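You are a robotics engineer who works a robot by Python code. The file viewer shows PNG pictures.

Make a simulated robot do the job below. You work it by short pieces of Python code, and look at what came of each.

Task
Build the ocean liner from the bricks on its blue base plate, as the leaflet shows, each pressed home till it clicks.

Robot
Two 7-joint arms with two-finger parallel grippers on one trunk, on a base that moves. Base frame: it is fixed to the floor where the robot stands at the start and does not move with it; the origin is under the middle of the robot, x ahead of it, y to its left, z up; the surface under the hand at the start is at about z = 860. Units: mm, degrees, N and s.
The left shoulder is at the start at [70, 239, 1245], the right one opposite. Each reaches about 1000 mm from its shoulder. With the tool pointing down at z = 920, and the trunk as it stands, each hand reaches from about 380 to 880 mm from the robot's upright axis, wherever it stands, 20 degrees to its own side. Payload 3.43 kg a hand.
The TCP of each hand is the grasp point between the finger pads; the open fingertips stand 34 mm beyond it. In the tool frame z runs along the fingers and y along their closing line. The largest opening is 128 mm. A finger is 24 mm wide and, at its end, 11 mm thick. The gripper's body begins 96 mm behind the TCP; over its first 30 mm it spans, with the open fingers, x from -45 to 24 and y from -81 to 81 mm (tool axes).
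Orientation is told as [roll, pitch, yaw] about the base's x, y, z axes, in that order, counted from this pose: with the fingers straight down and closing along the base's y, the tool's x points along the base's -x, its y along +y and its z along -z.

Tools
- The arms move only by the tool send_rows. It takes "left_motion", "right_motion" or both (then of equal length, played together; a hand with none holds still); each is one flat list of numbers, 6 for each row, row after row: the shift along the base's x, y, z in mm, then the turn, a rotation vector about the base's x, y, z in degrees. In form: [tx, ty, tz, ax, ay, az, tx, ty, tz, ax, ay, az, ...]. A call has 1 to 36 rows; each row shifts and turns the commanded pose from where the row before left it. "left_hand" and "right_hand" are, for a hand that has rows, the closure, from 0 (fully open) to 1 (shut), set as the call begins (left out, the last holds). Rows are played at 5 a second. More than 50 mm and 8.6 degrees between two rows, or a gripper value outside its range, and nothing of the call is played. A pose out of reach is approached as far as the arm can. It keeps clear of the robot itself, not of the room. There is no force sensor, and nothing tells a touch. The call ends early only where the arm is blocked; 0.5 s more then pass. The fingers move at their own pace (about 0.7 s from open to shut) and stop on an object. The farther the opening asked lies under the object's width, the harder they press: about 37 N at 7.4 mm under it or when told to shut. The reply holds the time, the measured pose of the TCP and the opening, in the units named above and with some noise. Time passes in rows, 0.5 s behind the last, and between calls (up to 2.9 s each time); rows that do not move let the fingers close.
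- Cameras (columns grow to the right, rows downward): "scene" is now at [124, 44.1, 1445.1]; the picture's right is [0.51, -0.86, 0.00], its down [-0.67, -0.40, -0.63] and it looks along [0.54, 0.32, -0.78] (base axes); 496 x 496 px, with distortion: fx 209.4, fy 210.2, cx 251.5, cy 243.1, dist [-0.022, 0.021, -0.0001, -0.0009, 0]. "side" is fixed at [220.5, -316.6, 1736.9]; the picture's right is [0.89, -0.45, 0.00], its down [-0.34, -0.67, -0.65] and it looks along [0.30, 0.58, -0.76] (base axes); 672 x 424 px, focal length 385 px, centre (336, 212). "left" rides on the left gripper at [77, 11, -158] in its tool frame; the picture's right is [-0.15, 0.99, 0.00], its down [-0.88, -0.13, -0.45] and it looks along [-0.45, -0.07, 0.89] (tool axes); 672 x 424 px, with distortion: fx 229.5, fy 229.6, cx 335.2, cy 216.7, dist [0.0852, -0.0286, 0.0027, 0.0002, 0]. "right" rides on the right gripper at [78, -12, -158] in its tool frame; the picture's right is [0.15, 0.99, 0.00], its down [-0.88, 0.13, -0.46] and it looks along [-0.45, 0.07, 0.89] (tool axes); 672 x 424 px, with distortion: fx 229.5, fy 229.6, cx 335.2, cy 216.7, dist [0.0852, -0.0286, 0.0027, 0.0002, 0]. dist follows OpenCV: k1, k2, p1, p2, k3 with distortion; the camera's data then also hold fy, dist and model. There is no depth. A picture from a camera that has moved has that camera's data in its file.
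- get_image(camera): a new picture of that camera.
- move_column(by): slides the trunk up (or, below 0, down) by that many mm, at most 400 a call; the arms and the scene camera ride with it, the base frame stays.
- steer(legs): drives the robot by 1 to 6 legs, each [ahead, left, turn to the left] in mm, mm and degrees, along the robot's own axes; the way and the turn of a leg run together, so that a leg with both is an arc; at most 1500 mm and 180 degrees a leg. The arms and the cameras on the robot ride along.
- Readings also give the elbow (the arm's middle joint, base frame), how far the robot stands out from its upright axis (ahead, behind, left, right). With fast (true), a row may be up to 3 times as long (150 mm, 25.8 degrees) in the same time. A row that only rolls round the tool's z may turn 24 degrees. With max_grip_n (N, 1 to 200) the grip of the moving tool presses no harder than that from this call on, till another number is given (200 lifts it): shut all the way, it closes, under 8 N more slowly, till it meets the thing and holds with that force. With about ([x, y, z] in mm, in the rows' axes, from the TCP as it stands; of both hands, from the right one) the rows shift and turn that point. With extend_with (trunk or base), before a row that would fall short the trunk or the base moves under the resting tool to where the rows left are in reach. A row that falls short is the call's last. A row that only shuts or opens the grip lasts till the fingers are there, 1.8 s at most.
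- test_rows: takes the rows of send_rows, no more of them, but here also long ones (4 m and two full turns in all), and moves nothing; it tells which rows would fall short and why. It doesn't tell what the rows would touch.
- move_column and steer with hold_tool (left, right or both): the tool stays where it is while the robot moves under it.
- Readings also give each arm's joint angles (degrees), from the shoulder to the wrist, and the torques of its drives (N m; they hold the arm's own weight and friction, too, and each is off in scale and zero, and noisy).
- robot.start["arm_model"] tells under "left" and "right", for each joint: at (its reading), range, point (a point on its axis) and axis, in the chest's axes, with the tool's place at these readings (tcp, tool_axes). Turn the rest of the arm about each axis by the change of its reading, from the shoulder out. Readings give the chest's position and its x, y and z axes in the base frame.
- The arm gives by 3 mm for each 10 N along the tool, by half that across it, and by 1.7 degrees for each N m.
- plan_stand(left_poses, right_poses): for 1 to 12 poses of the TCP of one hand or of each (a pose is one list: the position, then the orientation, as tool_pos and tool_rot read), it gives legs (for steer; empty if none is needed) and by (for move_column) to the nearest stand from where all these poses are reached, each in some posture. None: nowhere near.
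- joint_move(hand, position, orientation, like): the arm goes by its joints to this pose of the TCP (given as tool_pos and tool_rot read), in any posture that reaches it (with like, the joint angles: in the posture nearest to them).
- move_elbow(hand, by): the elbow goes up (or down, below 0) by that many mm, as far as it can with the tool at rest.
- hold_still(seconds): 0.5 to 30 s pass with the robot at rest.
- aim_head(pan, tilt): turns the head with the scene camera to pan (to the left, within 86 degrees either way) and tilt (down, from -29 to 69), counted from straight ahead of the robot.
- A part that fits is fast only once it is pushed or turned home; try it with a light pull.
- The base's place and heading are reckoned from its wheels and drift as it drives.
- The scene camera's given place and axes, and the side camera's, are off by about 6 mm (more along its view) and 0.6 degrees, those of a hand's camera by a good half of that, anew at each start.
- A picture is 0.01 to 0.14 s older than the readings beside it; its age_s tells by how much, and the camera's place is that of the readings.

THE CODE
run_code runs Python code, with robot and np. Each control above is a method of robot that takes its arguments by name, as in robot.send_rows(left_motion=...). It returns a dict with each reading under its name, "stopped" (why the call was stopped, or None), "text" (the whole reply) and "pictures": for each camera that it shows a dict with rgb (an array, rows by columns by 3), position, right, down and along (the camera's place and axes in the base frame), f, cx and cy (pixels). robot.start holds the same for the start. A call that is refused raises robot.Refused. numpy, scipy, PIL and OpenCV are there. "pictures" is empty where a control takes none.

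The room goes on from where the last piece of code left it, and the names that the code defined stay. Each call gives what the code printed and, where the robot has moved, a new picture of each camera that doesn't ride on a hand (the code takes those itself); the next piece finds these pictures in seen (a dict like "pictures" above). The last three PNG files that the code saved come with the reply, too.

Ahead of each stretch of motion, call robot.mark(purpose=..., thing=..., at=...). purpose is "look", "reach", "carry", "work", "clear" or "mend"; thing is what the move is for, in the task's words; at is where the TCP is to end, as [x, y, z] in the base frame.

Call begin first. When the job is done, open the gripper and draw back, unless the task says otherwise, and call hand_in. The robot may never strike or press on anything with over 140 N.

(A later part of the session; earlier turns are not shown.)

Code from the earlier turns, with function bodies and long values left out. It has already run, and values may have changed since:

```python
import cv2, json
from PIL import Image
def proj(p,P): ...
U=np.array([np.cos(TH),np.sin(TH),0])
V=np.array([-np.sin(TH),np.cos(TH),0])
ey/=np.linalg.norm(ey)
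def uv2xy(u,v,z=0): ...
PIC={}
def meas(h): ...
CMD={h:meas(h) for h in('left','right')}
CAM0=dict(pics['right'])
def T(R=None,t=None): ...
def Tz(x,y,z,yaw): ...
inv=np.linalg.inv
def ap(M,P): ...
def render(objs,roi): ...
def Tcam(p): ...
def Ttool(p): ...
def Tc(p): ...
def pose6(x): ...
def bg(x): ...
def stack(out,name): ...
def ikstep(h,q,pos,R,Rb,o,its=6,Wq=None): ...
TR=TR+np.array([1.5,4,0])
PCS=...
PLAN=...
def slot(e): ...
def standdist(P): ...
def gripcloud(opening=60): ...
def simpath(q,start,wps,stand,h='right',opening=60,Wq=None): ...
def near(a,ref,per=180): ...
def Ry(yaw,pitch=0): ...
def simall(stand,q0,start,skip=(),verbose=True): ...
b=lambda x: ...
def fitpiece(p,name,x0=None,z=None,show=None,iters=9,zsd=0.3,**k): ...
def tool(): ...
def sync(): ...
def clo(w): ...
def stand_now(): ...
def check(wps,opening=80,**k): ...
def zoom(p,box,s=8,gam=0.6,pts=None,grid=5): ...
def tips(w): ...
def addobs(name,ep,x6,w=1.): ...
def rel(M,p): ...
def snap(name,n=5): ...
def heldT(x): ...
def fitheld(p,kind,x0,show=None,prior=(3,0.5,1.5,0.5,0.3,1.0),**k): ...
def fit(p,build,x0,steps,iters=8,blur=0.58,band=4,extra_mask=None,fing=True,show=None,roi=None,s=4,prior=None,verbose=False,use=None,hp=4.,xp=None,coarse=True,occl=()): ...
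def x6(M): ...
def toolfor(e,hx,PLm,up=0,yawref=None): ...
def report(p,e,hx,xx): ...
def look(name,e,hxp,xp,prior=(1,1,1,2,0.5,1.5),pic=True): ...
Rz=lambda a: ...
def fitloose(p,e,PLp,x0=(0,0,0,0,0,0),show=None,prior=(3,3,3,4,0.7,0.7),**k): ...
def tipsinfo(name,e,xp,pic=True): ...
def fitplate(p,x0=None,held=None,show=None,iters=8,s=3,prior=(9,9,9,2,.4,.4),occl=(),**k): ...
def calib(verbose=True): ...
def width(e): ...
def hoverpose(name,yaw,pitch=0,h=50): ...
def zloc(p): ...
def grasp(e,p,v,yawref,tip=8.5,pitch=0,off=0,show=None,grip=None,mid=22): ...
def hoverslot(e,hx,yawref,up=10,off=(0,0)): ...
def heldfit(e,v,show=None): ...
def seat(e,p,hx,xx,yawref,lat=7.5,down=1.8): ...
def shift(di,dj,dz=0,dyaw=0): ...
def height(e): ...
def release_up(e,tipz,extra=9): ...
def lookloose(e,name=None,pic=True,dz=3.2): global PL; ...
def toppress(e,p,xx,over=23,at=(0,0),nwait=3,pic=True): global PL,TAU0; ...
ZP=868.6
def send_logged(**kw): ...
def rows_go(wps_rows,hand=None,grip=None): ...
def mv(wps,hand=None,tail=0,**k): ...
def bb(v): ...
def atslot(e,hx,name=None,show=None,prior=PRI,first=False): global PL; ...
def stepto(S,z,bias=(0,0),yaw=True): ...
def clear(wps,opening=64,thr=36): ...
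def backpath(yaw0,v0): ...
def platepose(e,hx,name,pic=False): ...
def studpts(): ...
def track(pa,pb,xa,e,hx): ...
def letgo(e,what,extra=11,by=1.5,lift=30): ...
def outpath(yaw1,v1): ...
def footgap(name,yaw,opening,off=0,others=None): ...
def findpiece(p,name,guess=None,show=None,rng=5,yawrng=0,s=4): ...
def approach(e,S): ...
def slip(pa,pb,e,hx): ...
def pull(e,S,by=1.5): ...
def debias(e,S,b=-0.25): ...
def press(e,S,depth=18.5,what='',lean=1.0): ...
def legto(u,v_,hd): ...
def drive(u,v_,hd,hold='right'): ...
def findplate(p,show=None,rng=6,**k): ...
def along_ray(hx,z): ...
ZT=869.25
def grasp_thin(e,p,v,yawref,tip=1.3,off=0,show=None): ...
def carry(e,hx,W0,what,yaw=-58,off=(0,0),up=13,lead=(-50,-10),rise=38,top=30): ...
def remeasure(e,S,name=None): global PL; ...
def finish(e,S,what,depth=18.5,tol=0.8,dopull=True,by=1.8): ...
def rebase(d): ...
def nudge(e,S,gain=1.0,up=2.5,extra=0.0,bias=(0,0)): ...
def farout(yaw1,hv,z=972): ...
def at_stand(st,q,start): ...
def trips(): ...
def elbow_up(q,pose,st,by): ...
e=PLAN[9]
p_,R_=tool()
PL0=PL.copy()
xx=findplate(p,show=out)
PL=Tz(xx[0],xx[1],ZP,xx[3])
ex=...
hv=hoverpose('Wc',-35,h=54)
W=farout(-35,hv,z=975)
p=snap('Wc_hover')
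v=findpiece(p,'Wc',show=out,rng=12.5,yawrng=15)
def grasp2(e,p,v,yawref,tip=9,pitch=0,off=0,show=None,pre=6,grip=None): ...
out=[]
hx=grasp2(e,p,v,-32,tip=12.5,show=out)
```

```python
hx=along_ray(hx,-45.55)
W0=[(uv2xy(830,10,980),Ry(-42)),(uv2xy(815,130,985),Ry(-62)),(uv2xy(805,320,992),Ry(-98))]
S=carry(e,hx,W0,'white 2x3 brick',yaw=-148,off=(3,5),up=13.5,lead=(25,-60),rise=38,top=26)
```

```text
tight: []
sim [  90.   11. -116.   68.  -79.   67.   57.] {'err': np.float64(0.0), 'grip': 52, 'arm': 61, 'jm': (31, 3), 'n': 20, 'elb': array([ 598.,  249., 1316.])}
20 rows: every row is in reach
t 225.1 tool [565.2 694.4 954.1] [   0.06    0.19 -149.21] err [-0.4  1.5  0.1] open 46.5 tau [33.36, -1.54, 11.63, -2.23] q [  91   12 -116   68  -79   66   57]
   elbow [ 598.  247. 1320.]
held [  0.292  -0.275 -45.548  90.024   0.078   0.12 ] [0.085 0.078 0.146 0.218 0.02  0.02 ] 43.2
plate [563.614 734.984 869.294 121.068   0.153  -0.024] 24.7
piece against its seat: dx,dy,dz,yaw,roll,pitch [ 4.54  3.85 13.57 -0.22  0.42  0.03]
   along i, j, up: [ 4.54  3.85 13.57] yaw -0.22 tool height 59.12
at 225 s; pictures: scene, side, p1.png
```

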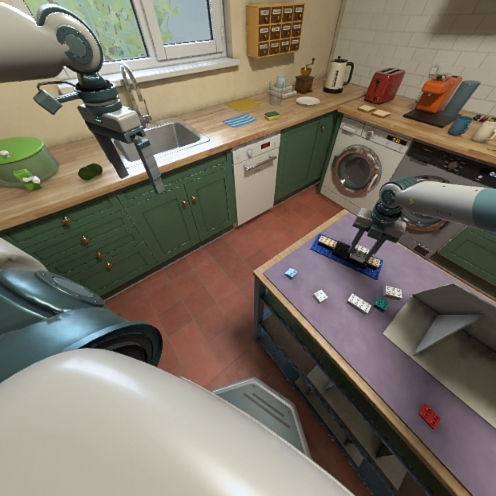

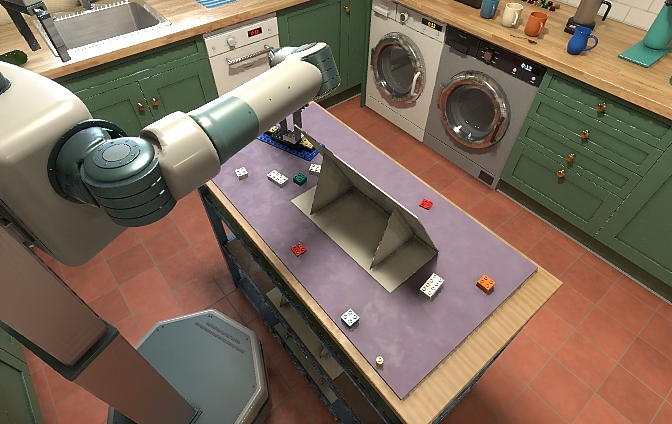

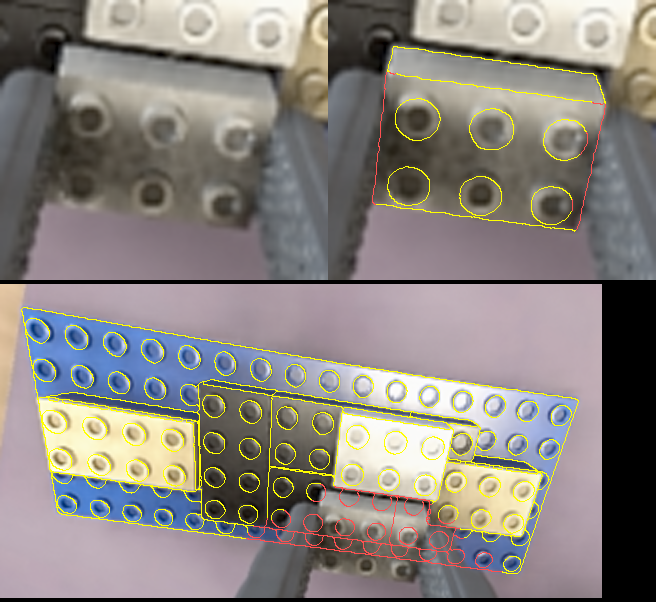

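```python
def approach(e,S,k=0.25,z1=7.0,z2=2.3):
    d=S['d']; stepto(S,z1,bias=(d[0]*k,d[1]*k)); S=remeasure(e,S)
    stepto(S,z2); S=remeasure(e,S,e[0]+'_rest'); return S
S=debias(e,S,0.0); print(S['d']); S=approach(e,S)
```

```text
[ 4.354  3.851 13.571]
t 226.0 tool [568.6 692.4 946.1] [   0.12    0.14 -149.26] err [-1.2  0.9 -1.2] open 46.5 tau [32.23, -1.32, 12.77, -2.24] q [  90   12 -116   67  -80   66   56]
plate [562.279 734.91  868.233 121.13    0.093   0.02 ] 25.4
plate [562.275 734.91  868.225 121.128   0.091   0.017] 25.4
   along i, j, up: [0.22 0.78 6.72] yaw -0.33 tool height 52.27
t 226.7 tool [570.9 692.3 942.8] [   0.11    0.11 -148.75] err [ 0.3  0.5 -0.2] open 46.5 tau [30.07, -1.44, 9.61, -0.1] q [  90   11 -116   66  -80   66   56]
plate [563.707 734.766 868.167 121.192   0.088  -0.058] 24.7
plate [563.715 734.762 868.178 121.194   0.089  -0.056] 24.7
   along i, j, up: [-0.15  0.13  3.46] yaw 0.11 tool height 49.01
at 227 s; pictures: scene, side, p1.png
```

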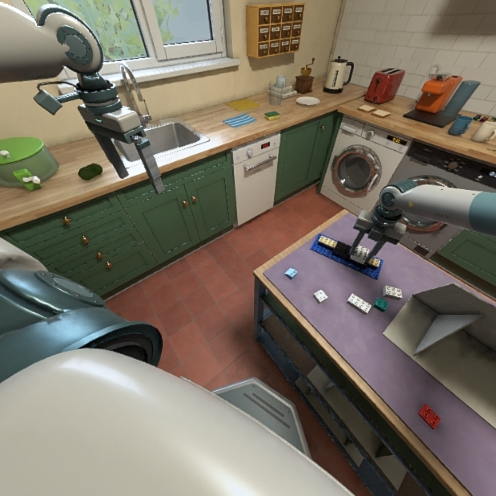

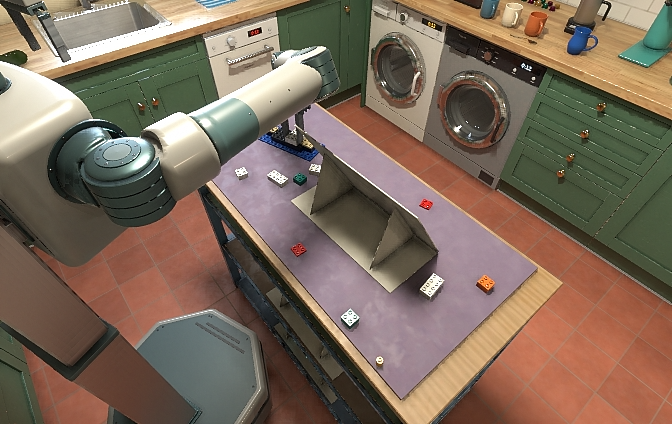

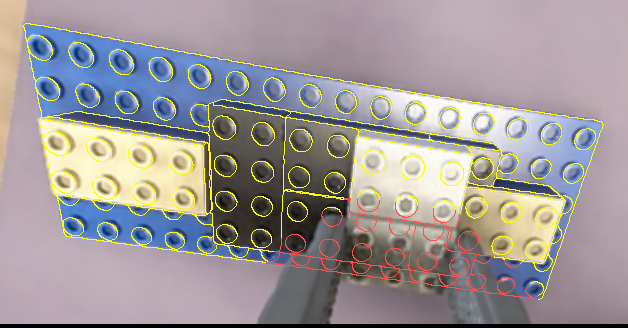

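```python
ok=finish(e,S,'white 2x3 brick',depth=17.5); print(ok)
```

```text
t 227.6 tool [571.9 692.  939.2] [   0.09    0.13 -148.78] err [ 1.3 -0.  13.8] open 46.5 tau [13.77, -3.58, 0.98, -0.51] q [  89   11 -116   65  -80   66   54]
   track n 60 move [ 0.06 -0.02 -3.56 -0.06 -0.   -0.02] rms px 0.17
   piece moved in the picture by [-0.01  0.02] px (1 mm of slip is 0.45 px down)
>>> dropped 3.56 now [-0.09  0.11 -0.11] force about 29
t 228.6 tool [569.7 691.8 942.2] [   0.14   -0.01 -148.7 ] err [-0.9 -0.2 -1.7] open 46.5 tau [33.75, -1.34, 12.32, -1.67] q [  89   11 -116   66  -80   66   56]
   track n 60 move [ 0.06 -0.03 -3.56 -0.06 -0.01 -0.02] rms px 0.2
   piece moved in the picture by [0.01 0.01] px (1 mm of slip is 0.45 px down)
>>> pull: hand rose by 3.0 and against the plate by 0.01
True
at 229 s; pictures: scene, side, p1.png
```

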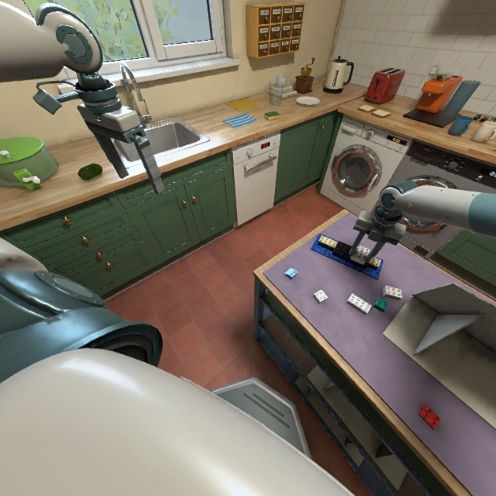

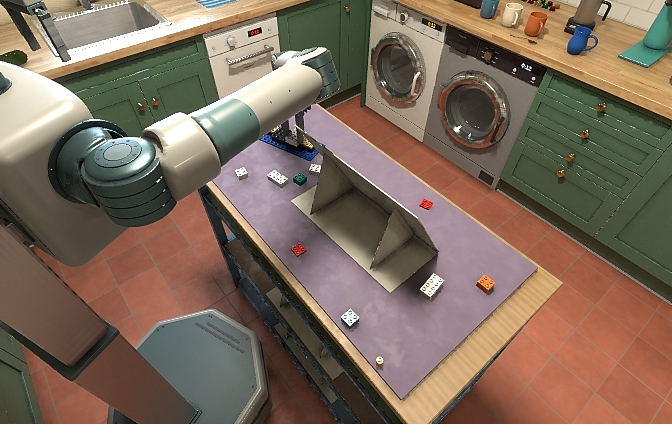

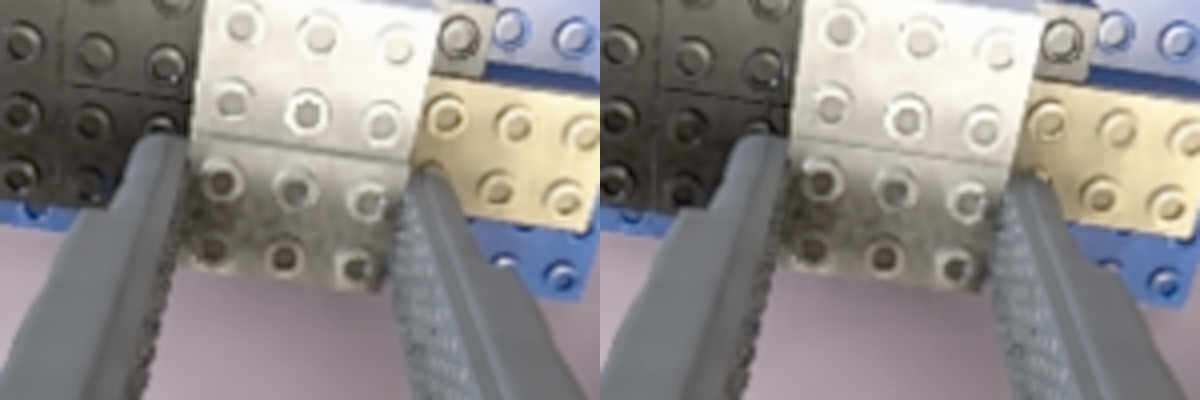

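```python
letgo(e,'white 2x3 brick',extra=11,by=1.7,lift=32)
e=PLAN[10]
PCS['Ga']=(PCS['Ga'][0],PCS['Ga'][1]+5,PCS['Ga'][2]+2.5,PCS['Ga'][3])
hv=hoverpose('La',-157.3,h=50); W=[(hv[0]*0.35+CMD['right'][0]*0.65+[0,0,14],Ry(-152)),(hv[0]+uv2xy(6,16,10),hv[1]),hv]
clear(W+[hoverpose('La',-157.3,h=9)],76); check(W,76); check(W+[hoverpose('La',-157.3,h=9)],76); footgap('La',-157.3,76)
```

```text
t 229.1 tool [570.2 692.4 941.1] [   0.08    0.03 -148.74] err [-0.4  0.5 -0.3] open 46.5 tau [31.23, -1.63, 11.94, -1.36] q [  89   12 -116   66  -80   66   56]
t 231.3 tool [568.4 691.9 973.5] [   0.02   -0.06 -148.78] err [-2.2 -0.1  0.1] open 58.8 tau [32.41, -2.19, 12.27, -2.17] q [  92   12 -116   69  -78   67   56]
tight: [(587, 455, 964, -157, 35, [10.0, 81.0, -126.0]), (579, 438, 932, -157, 29, [24.0, 81.0, -126.0])]
sim [  98.   25. -124.  108.  -92.   59.   93.] {'err': np.float64(0.0), 'grip': 22, 'arm': 52, 'jm': (23, 3), 'n': 5, 'elb': array([ 608.,  150., 1364.])}
5 rows: every row is in reach
sim [  94.   23. -125.  105.  -96.   57.   94.] {'err': np.float64(0.0), 'grip': 29, 'arm': 20, 'jm': (22, 3), 'n': 6, 'elb': array([ 609.,  159., 1337.])}
6 rows: every row is in reach
finger gaps {'Ga': np.float64(15.8)}
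at 231 s; pictures: scene, side
```

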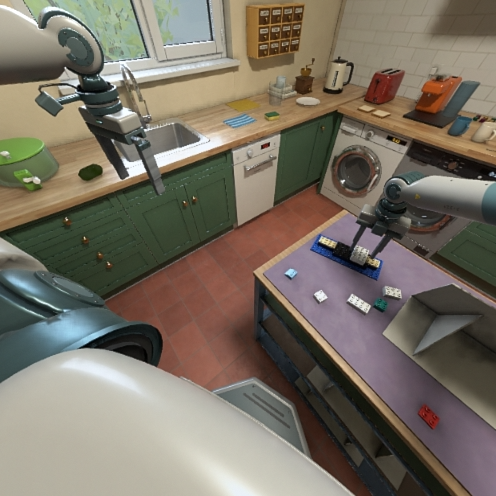

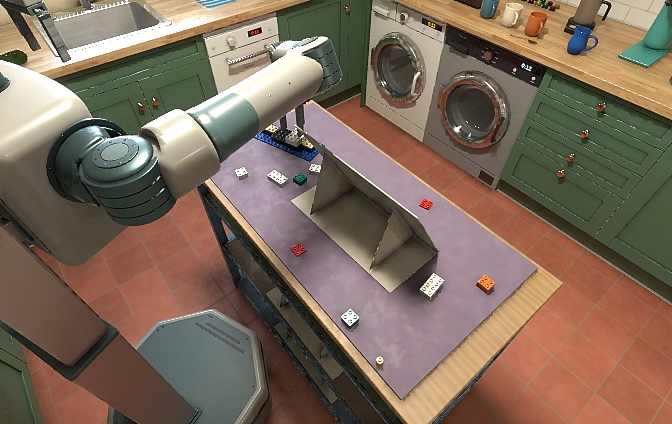

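```python
p=snap('preLa')
def leafline(n=60): 
    t=np.linspace(0,1,n)[:,None]; C=[TR,TR+422*ex,TR+422*ex+300*ey,TR+300*ey,TR]
    return np.concatenate([a+(b-a)*t for a,b in zip(C[:-1],C[1:])])
def over_leaf(p,s=2):
    im=cv2.resize(p['rgb'],None,fx=s,fy=s,interpolation=cv2.INTER_CUBIC); uv=proj(CAM0,ap(inv(Tc(p)),leafline()))
    for a in uv:
        if np.isfinite(a).all() and abs(a).max()<2000: cv2.circle(im,(int((a[0]+.5)*s),int((a[1]+.5)*s)),1,(255,0,0),-1)
    return im
Image.fromarray(over_leaf(p)).save('p1.png')
sc=seen['scene']; im=cv2.resize(sc['rgb'],None,fx=3,fy=3,interpolation=cv2.INTER_CUBIC)
Pq=leafline()-sc['position']; Pc=np.c_[Pq@sc['right'],Pq@sc['down'],Pq@sc['along']]
uv=cv2.projectPoints(Pc,np.zeros(3),np.zeros(3),np.array([[sc['f'],0,sc['cx']],[0,sc['fy'],sc['cy']],[0,0,1]]),np.array(sc['dist']))[0].reshape(-1,2)
for a in uv: cv2.circle(im,(int((a[0]+.5)*3),int((a[1]+.5)*3)),1,(255,0,0),-1)
Image.fromarray(im[600:1300,850:]).save('p2.png')
print([np.round([c@U,c@V,c[2]]) for c in (TR,TR+422*ex,TR+422*ex+300*ey,TR+300*ey)])
```

```text
[array([ 603.,  -78., 1129.]), array([ 602.,  344., 1127.]), array([750., 343., 866.]), array([751., -79., 868.])]
at 231 s; pictures: p1.png, p2.png
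```

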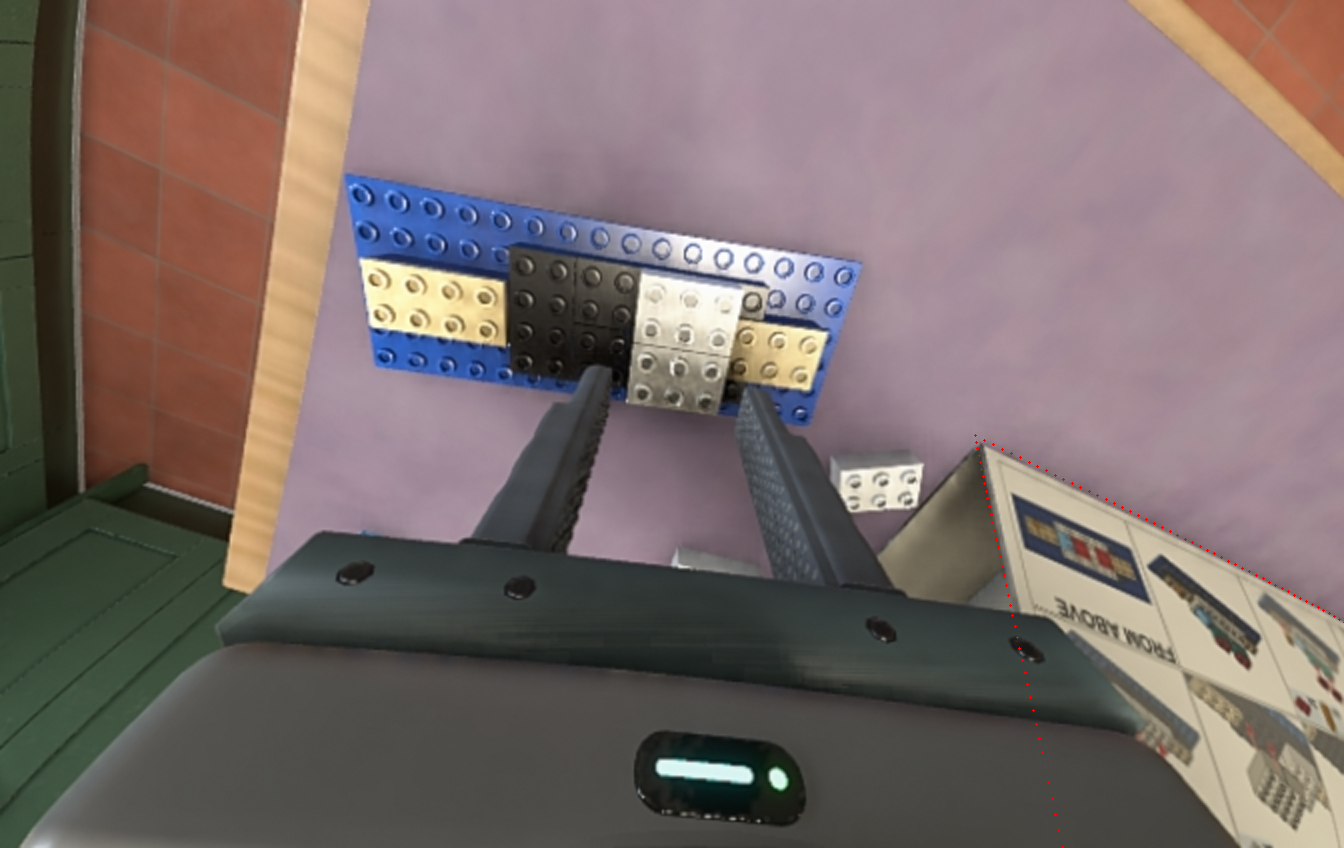

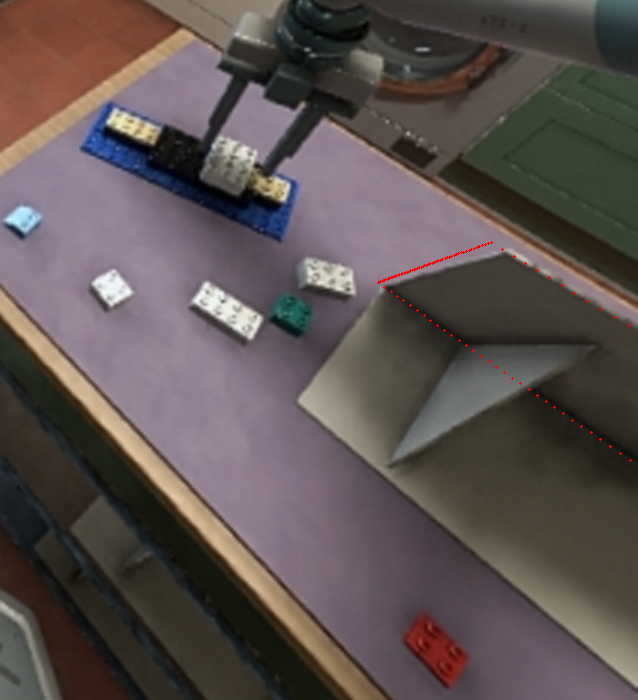

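```python
robot.mark(purpose='reach',thing='white 2x4 brick',at=list(np.round(hv[0]-[0,0,41])))
mv(W,hand=clo(76),tail=1)
p=snap('La_hover'); out=[]
v=findpiece(p,'La',show=out,rng=5,yawrng=0); findpiece(p,'Ga',show=out,rng=5,yawrng=5); findpiece(p,'Wa',show=out,rng=7.5,yawrng=5); stack(out,'p1.png'); Image.fromarray(over_leaf(p)).save('p2.png')
```

```text
t 233.0 tool [459.2 561.  952.2] [   0.02   -0.   -157.28] err [-0.4 -0.7 -1. ] open 76.3 tau [26.38, -3.27, 12.83, -1.58] q [  96   25 -122  108  -94   60   93]
   elbow [ 604.  142. 1357.]
La [459.921 561.897 870.079 -67.07 ] [0.059 0.046 0.186 0.068] 18.4 moved [0.3 0.2 0.2]
Ga [522.539 523.489 868.707  24.162] [0.085 0.171 0.464 0.392] 29.1 moved [ 0.4 -3.7 -0.4]
Wa [589.579 541.828 870.916 -43.532] [0.031 0.031 0.099 0.037] 13.8 moved [ 1.6  1.8 -0.2]
at 233 s; pictures: scene, side, p1.png, p2.png
```

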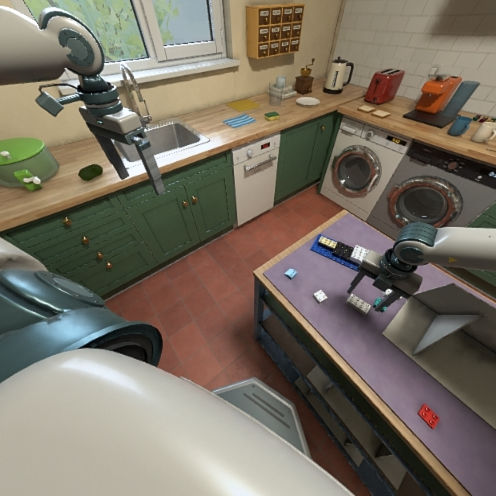

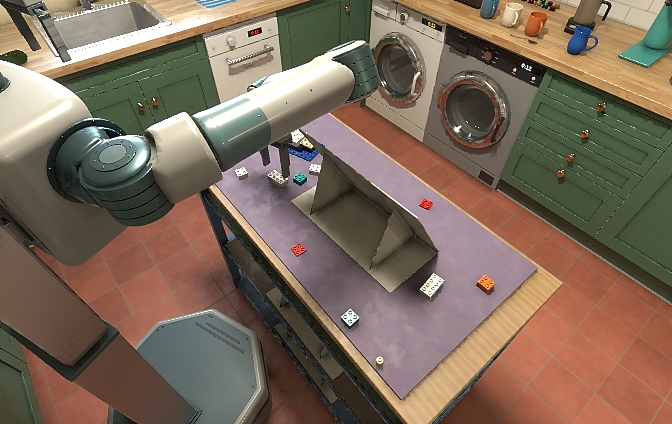

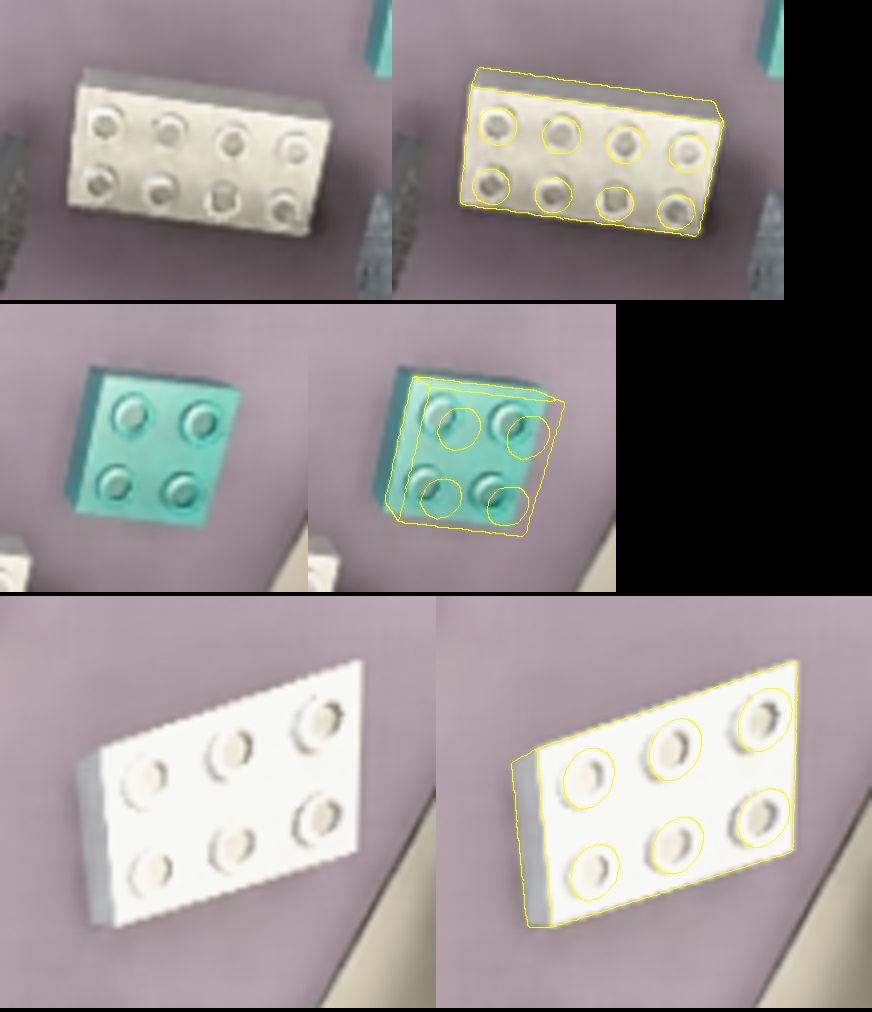

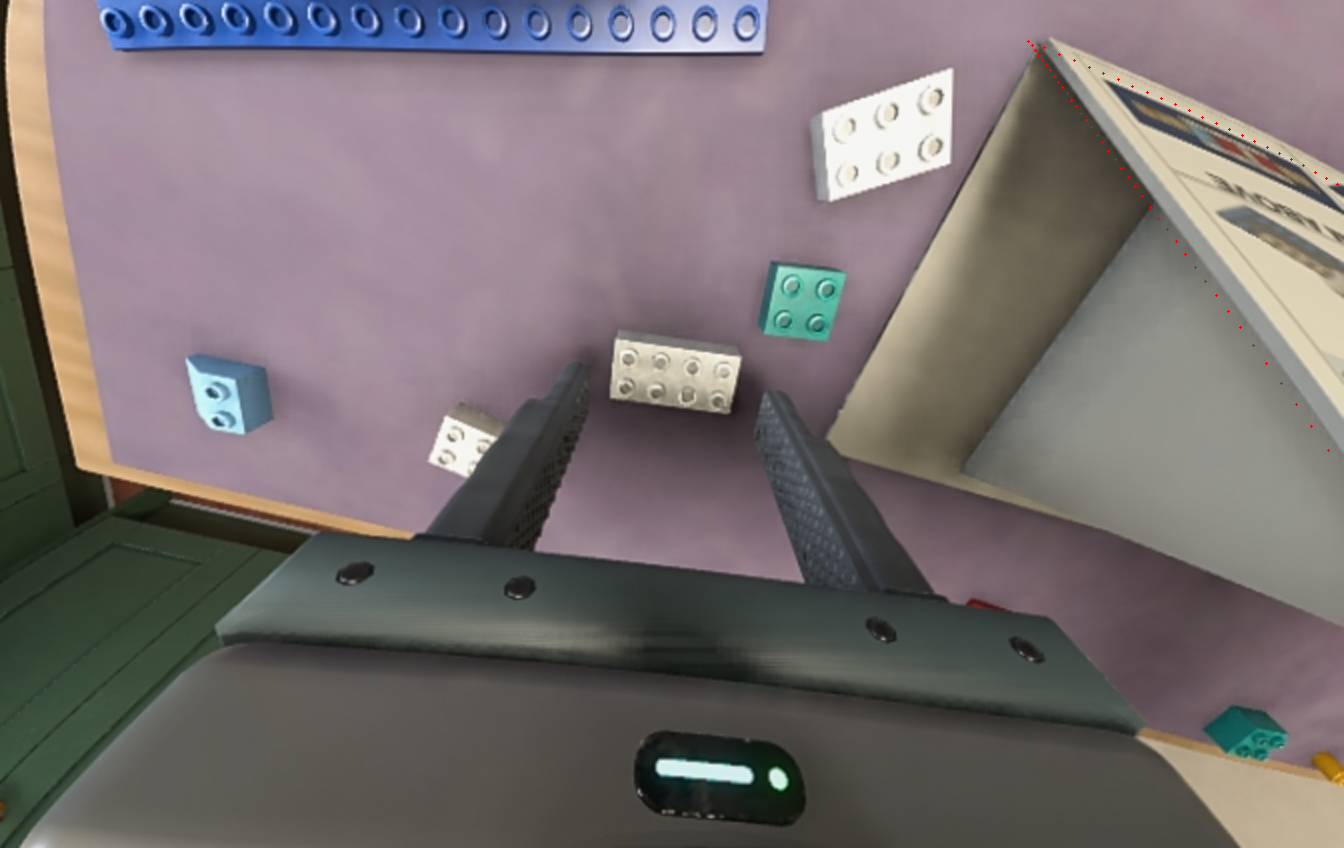

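```python
out=[]
vv=findpiece(p,'Ga',guess=(523.5,528,24.6),show=out,rng=0)
vv=findpiece(p,'S',show=out,rng=10,yawrng=15)
hx=grasp(e,p,v,-157,tip=8,show=out); stack(out,'p1.png'); print(hx)
```

```text
Ga [522.714 528.388 869.41   24.629] [0.028 0.09  0.287 0.128] 17.4 moved [-0.8  0.4  0. ]
S [315.025 755.691 869.202 111.732] [0.474 0.38  0.483 0.7  ] 42.5 moved [-10.   -2.3   5.7]
t 234.1 tool [461.1 562.5 911.7] [   0.06   -0.01 -157.23] err [ 0.7 -0.1 -1.4] open 76.3 tau [26.87, -1.11, 12.93, 1.16] q [  92   24 -123  105  -97   58   93]
t 235.1 tool [458.8 563.3 912.1] [  -0.06    0.15 -157.11] err [-1.5  0.7 -1. ] open 62.6 tau [26.87, -1.7, 11.87, 0.34] q [  92   24 -123  105  -97   58   93]
held [  0.764  -0.068 -42.866  90.2    -0.158  -0.063] [0.127 0.059 0.322 0.097 0.02  0.02 ] 21.4
expected [ -0.329  -0.1   -43.107  90.035  -0.153  -0.063]
[  0.764  -0.068 -42.866  90.2    -0.158  -0.063]
at 235 s; pictures: scene, side, p1.png
```

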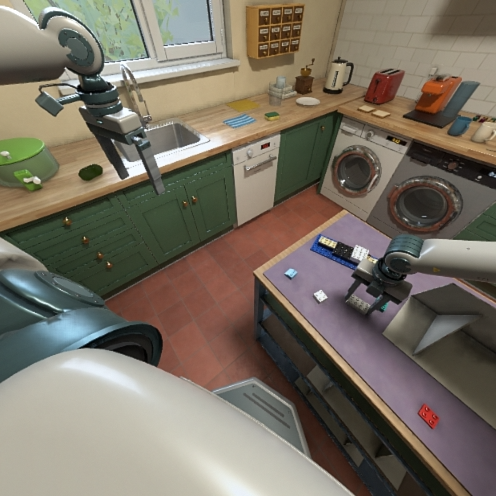

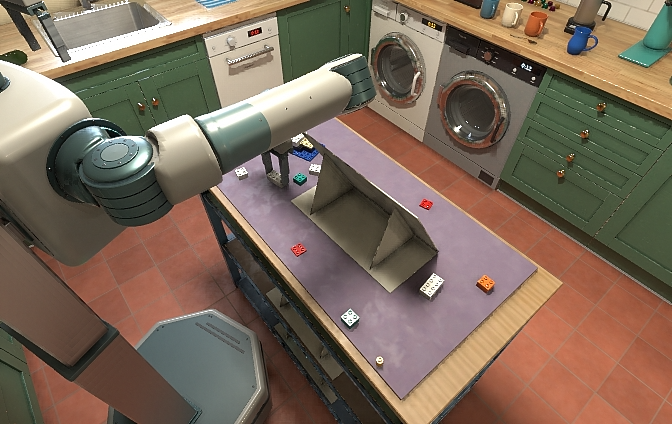

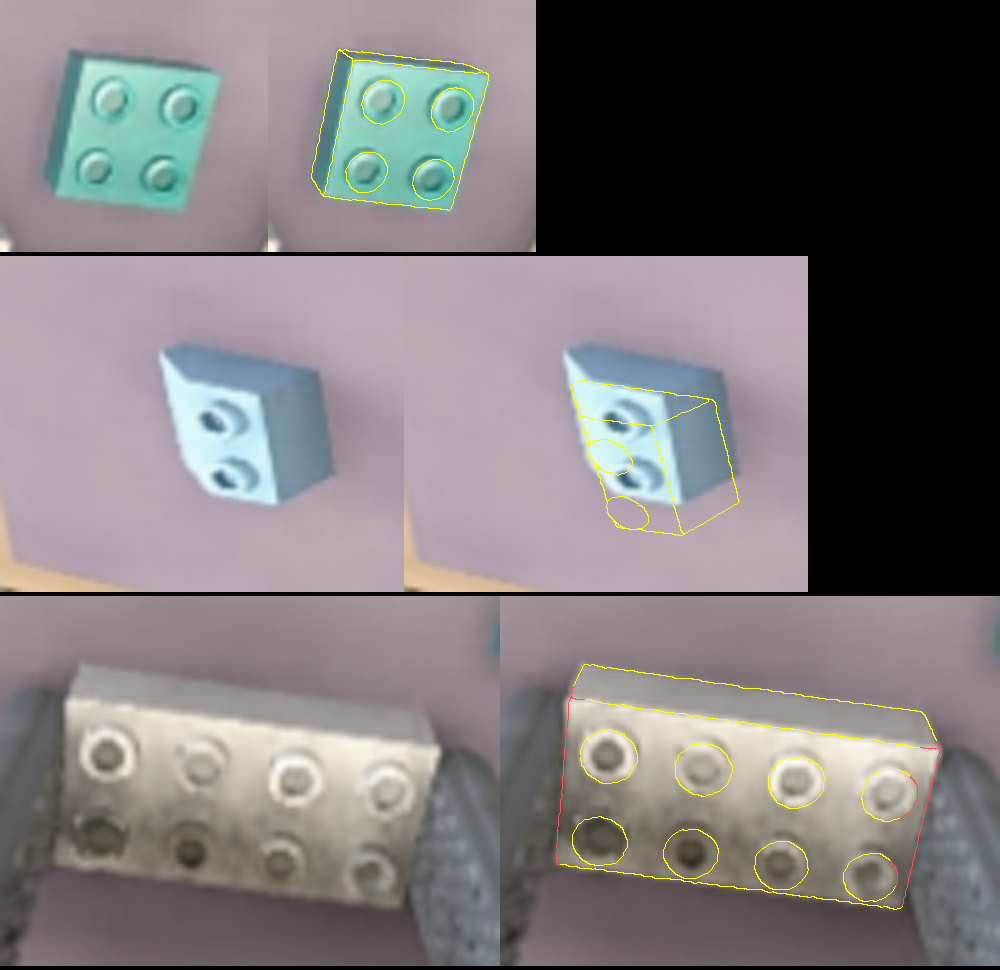

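```python
pLa=p; findpiece(p,'S',guess=(327,761,108),rng=2.5,show='p2.png')
hx=along_ray(hx,-43.0)
W0=[(uv2xy(590,485,972),Ry(-165)),(uv2xy(640,565,992),Ry(-200))]
S=carry(e,hx,W0,'white 2x4 brick',yaw=-238,off=(5,0),up=13.5,lead=(-22,10),rise=34,top=24)
```

```text
S [324.984 759.214 869.251 106.523] [0.409 0.322 0.452 0.413] 36.4 moved [-2.  -1.8 -1.5]
tight: [(580, 439, 937, -157, 27, [24.0, 81.0, -126.0])]
sim [  89.    4. -117.   57.  -75.   67.  143.] {'err': np.float64(0.0), 'grip': 27, 'arm': 18, 'jm': (24, 3), 'n': 14, 'elb': array([ 584.,  302., 1309.])}
14 rows: every row is in reach
t 238.7 tool [560.6 739.8 950.9] [ -0.12   0.54 120.93] err [-1.3  0.9 -0.5] open 62.6 tau [32.1, -2.31, 10.55, -2.75] q [  88    4 -115   57  -78   68  143]
   elbow [ 580.  300. 1309.]
held [  0.769  -0.057 -42.816  90.288  -0.163  -0.063] [0.062 0.04  0.125 0.074 0.02  0.02 ] 24.0
plate [563.639 733.985 869.234 121.176   0.028  -0.005] 23.3
piece against its seat: dx,dy,dz,yaw,roll,pitch [-0.54 -6.98 13.2  -0.    0.39  0.09]
   along i, j, up: [ 6.98 -0.54 13.2 ] yaw -0.0 tool height 56.11
at 239 s; pictures: scene, side, p2.png, p1.png
```

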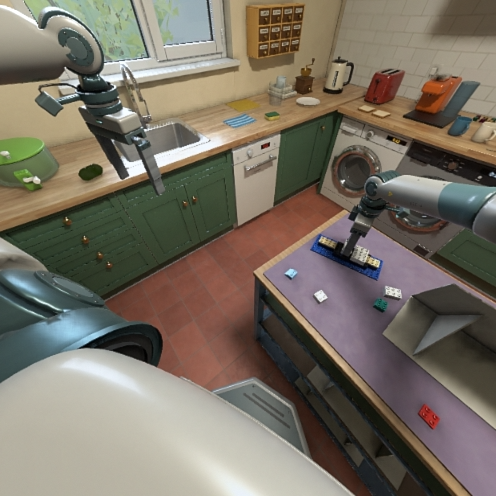

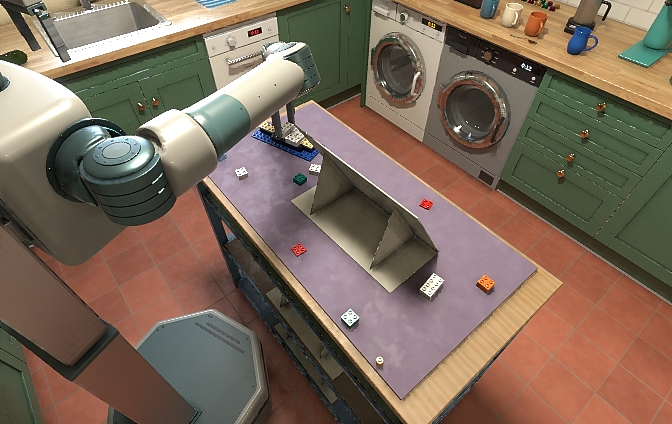

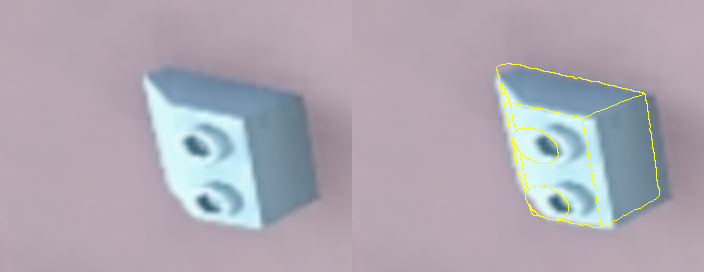

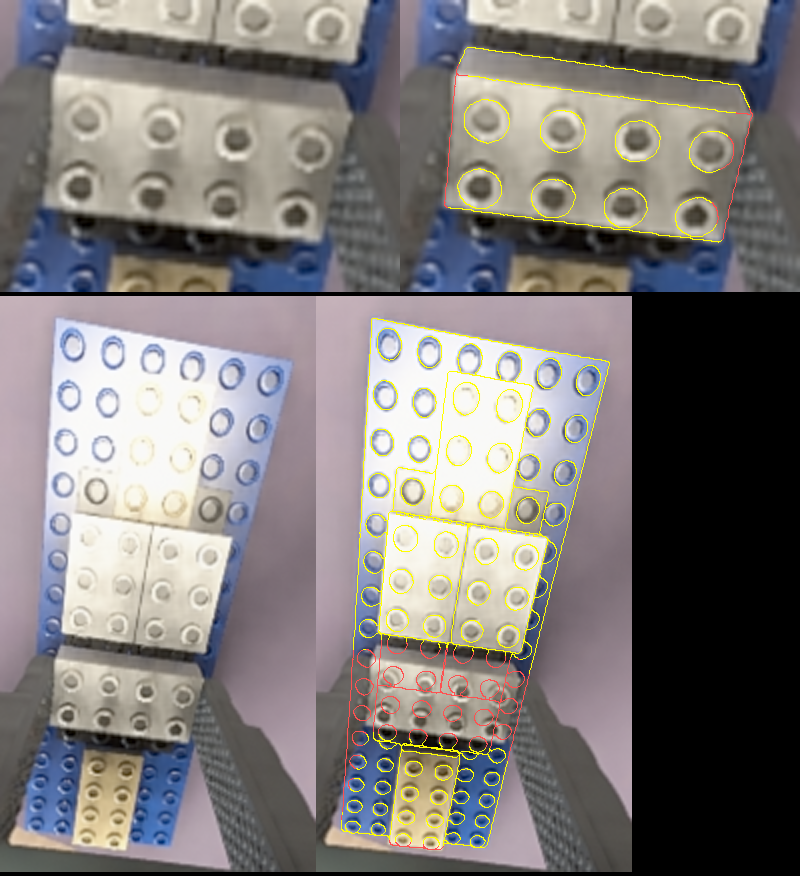

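```python
S=debias(e,S,0.0); print(S['d']); S=approach(e,S)
```

```text
[ 6.976 -0.456 13.195]
t 239.4 tool [563.4 735.4 944.1] [ -0.13   0.5  120.89] err [-0.9  1.2 -1.1] open 62.6 tau [32.54, -2.69, 11.24, -0.97] q [  88    5 -115   57  -78   68  143]
plate [563.219 734.208 867.951 121.194  -0.034  -0.051] 23.4
plate [563.218 734.21  867.973 121.195  -0.025  -0.051] 23.4
   along i, j, up: [ 1.36 -0.84  7.61] yaw -0.06 tool height 50.52
t 240.2 tool [563.7 733.1 941.5] [ -0.17   0.48 120.93] err [-0.6  0.5  1.6] open 62.6 tau [27.9, -3.89, 8.4, -1.25] q [  88    5 -115   57  -78   68  143]
plate [563.603 733.649 869.134 121.188  -0.049  -0.086] 23.9
plate [563.608 733.655 869.14  121.182  -0.05   -0.085] 23.8
   along i, j, up: [-0.    0.07  3.87] yaw -0.01 tool height 46.78
at 240 s; pictures: scene, side, p1.png
```

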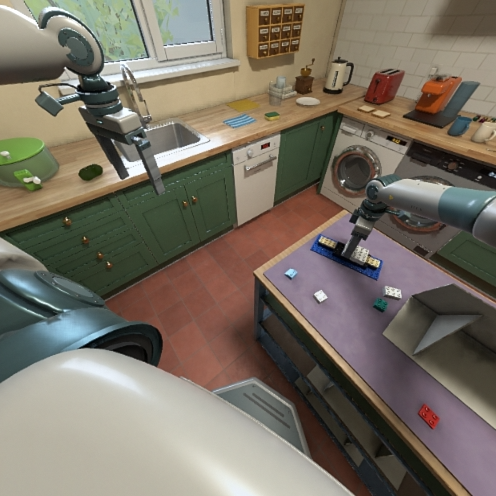

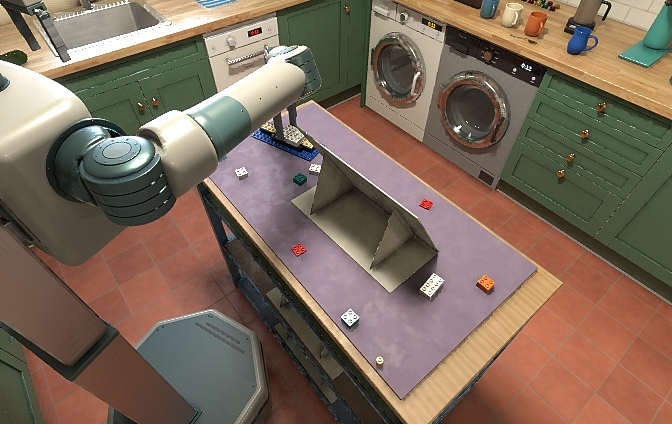

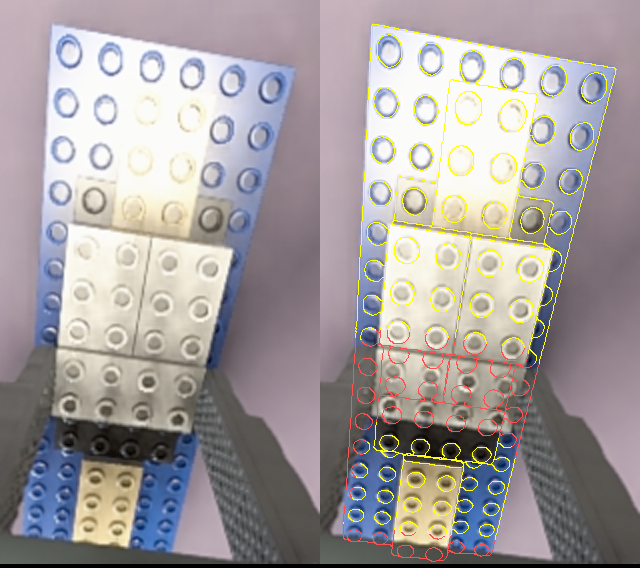

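```python
ok=finish(e,S,'white 2x4 brick',depth=18.0); print(ok)
k,x,y,hd=PCS['Lb']
for pitch in (-15,-10,-5,0,5):
    o=[]
    for h in (8,25,50,75):
        R=Ry(hd-270,pitch); P_=np.array([x,y,ZT+8])-(34+h-8)*R[:,2]; gc=gripcloud(76); d=standdist(gc@R.T+P_); o.append((round(d.min(),1),gc[d.argmin()].round().tolist()))
    print(pitch,o,'lean uv',np.round([-R[:,2]@U,-R[:,2]@V],2))
Image.fromarray(over_leaf(PICS['Wb_hover']) if 'PICS' in globals() else np.zeros((4,4,3),np.uint8)).save('p2.png')
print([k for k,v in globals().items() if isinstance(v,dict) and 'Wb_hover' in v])
```

```text
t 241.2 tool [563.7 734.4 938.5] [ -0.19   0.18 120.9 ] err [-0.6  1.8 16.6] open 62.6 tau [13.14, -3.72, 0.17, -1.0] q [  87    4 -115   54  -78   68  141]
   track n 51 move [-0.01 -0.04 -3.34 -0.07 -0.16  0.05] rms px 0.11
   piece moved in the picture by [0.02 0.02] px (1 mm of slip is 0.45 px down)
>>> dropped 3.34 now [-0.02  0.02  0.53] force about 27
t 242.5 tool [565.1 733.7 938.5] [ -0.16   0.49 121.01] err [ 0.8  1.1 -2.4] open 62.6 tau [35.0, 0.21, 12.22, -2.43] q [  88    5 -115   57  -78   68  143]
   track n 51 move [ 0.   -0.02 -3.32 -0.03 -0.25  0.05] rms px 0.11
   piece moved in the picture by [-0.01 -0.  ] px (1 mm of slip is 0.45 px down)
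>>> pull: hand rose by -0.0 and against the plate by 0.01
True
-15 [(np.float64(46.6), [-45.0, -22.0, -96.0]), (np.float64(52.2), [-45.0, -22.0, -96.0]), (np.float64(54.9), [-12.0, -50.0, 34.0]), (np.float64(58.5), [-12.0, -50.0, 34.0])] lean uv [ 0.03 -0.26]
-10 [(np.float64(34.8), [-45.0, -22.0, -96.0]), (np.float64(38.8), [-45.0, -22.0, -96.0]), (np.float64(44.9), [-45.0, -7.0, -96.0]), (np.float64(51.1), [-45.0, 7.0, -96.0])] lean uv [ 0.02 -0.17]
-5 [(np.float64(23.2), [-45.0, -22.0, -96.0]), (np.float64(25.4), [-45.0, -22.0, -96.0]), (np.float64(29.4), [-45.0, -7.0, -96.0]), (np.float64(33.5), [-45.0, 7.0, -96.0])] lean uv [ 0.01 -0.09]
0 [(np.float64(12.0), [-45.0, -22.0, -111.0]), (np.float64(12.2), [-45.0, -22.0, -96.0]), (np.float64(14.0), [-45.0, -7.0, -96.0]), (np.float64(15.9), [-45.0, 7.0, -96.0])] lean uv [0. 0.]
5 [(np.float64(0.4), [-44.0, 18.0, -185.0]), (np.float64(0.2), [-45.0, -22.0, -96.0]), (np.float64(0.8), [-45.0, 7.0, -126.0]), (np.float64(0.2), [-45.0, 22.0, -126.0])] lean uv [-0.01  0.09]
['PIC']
at 243 s; pictures: scene, side, p1.png
```

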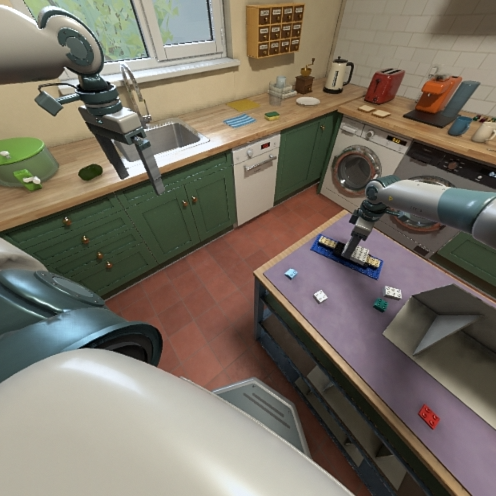

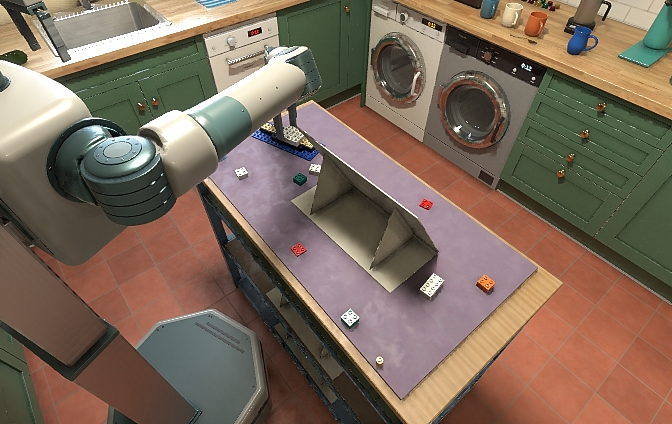

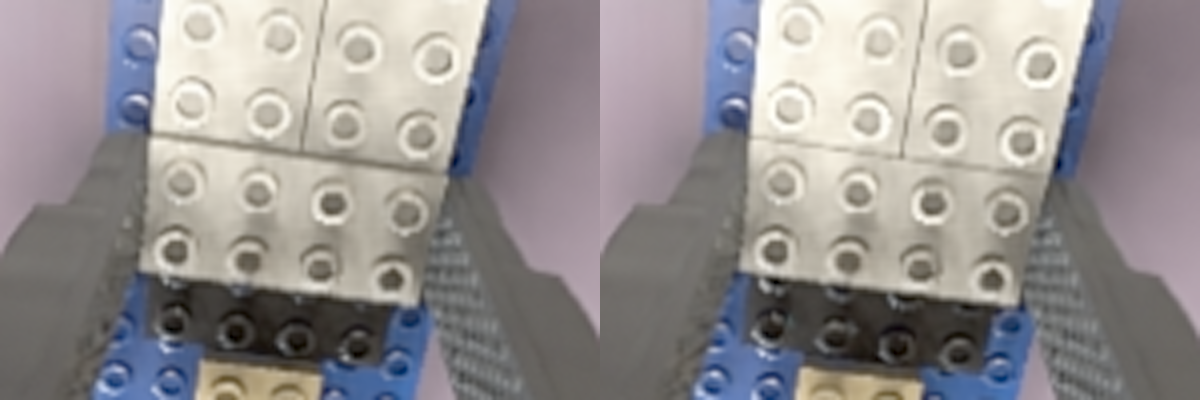

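```python
letgo(e,'white 2x4 brick',extra=12,by=1.0,lift=34)
p=snap('La_done'); out=[]
xx=fitplate(p,None,show=out,iters=8,s=2); PL=Tz(xx[0],xx[1],ZP,xx[3])
for f in (PLAN[8],PLAN[9],PLAN[10]): fitloose(p,f,pose6(xx),prior=(.15,.15,3,.2,.2,.2),iters=6)
stack(out,'p1.png')
Image.fromarray(np.concatenate([over_leaf(PIC['Wb_hover']),over_leaf(PIC['Wc_hover'])],0)).save('p2.png')
```

```text
t 243.4 tool [563.5 733.9 938.3] [ -0.13   0.13 120.87] err [-0.9  1.2 -0.7] open 62.6 tau [33.24, -1.92, 10.13, -2.11] q [  87    5 -115   57  -78   67  143]
t 245.5 tool [563.9 732.9 971.8] [ -0.04   0.3  120.99] err [-0.5  0.3 -1.2] open 76.2 tau [31.85, -1.23, 11.54, -1.54] q [  90    6 -114   59  -77   70  144]
plate [563.78  732.8   869.226 121.194  -0.006  -0.07 ] 23.8
Wb against its seat [-0.113 -0.081  0.457 -0.114  0.041  0.116] [0.065 0.063 0.254 0.077 0.173 0.165] 21.7
Wc against its seat [-0.071  0.02   0.51   0.063  0.002 -0.027] [0.071 0.071 0.237 0.067 0.167 0.164] 19.6
La against its seat [-0.114  0.121  1.105 -0.056 -0.182 -0.069] [0.059 0.092 0.196 0.084 0.156 0.16 ] 25.5
at 246 s; pictures: scene, side, p1.png, p2.png
```

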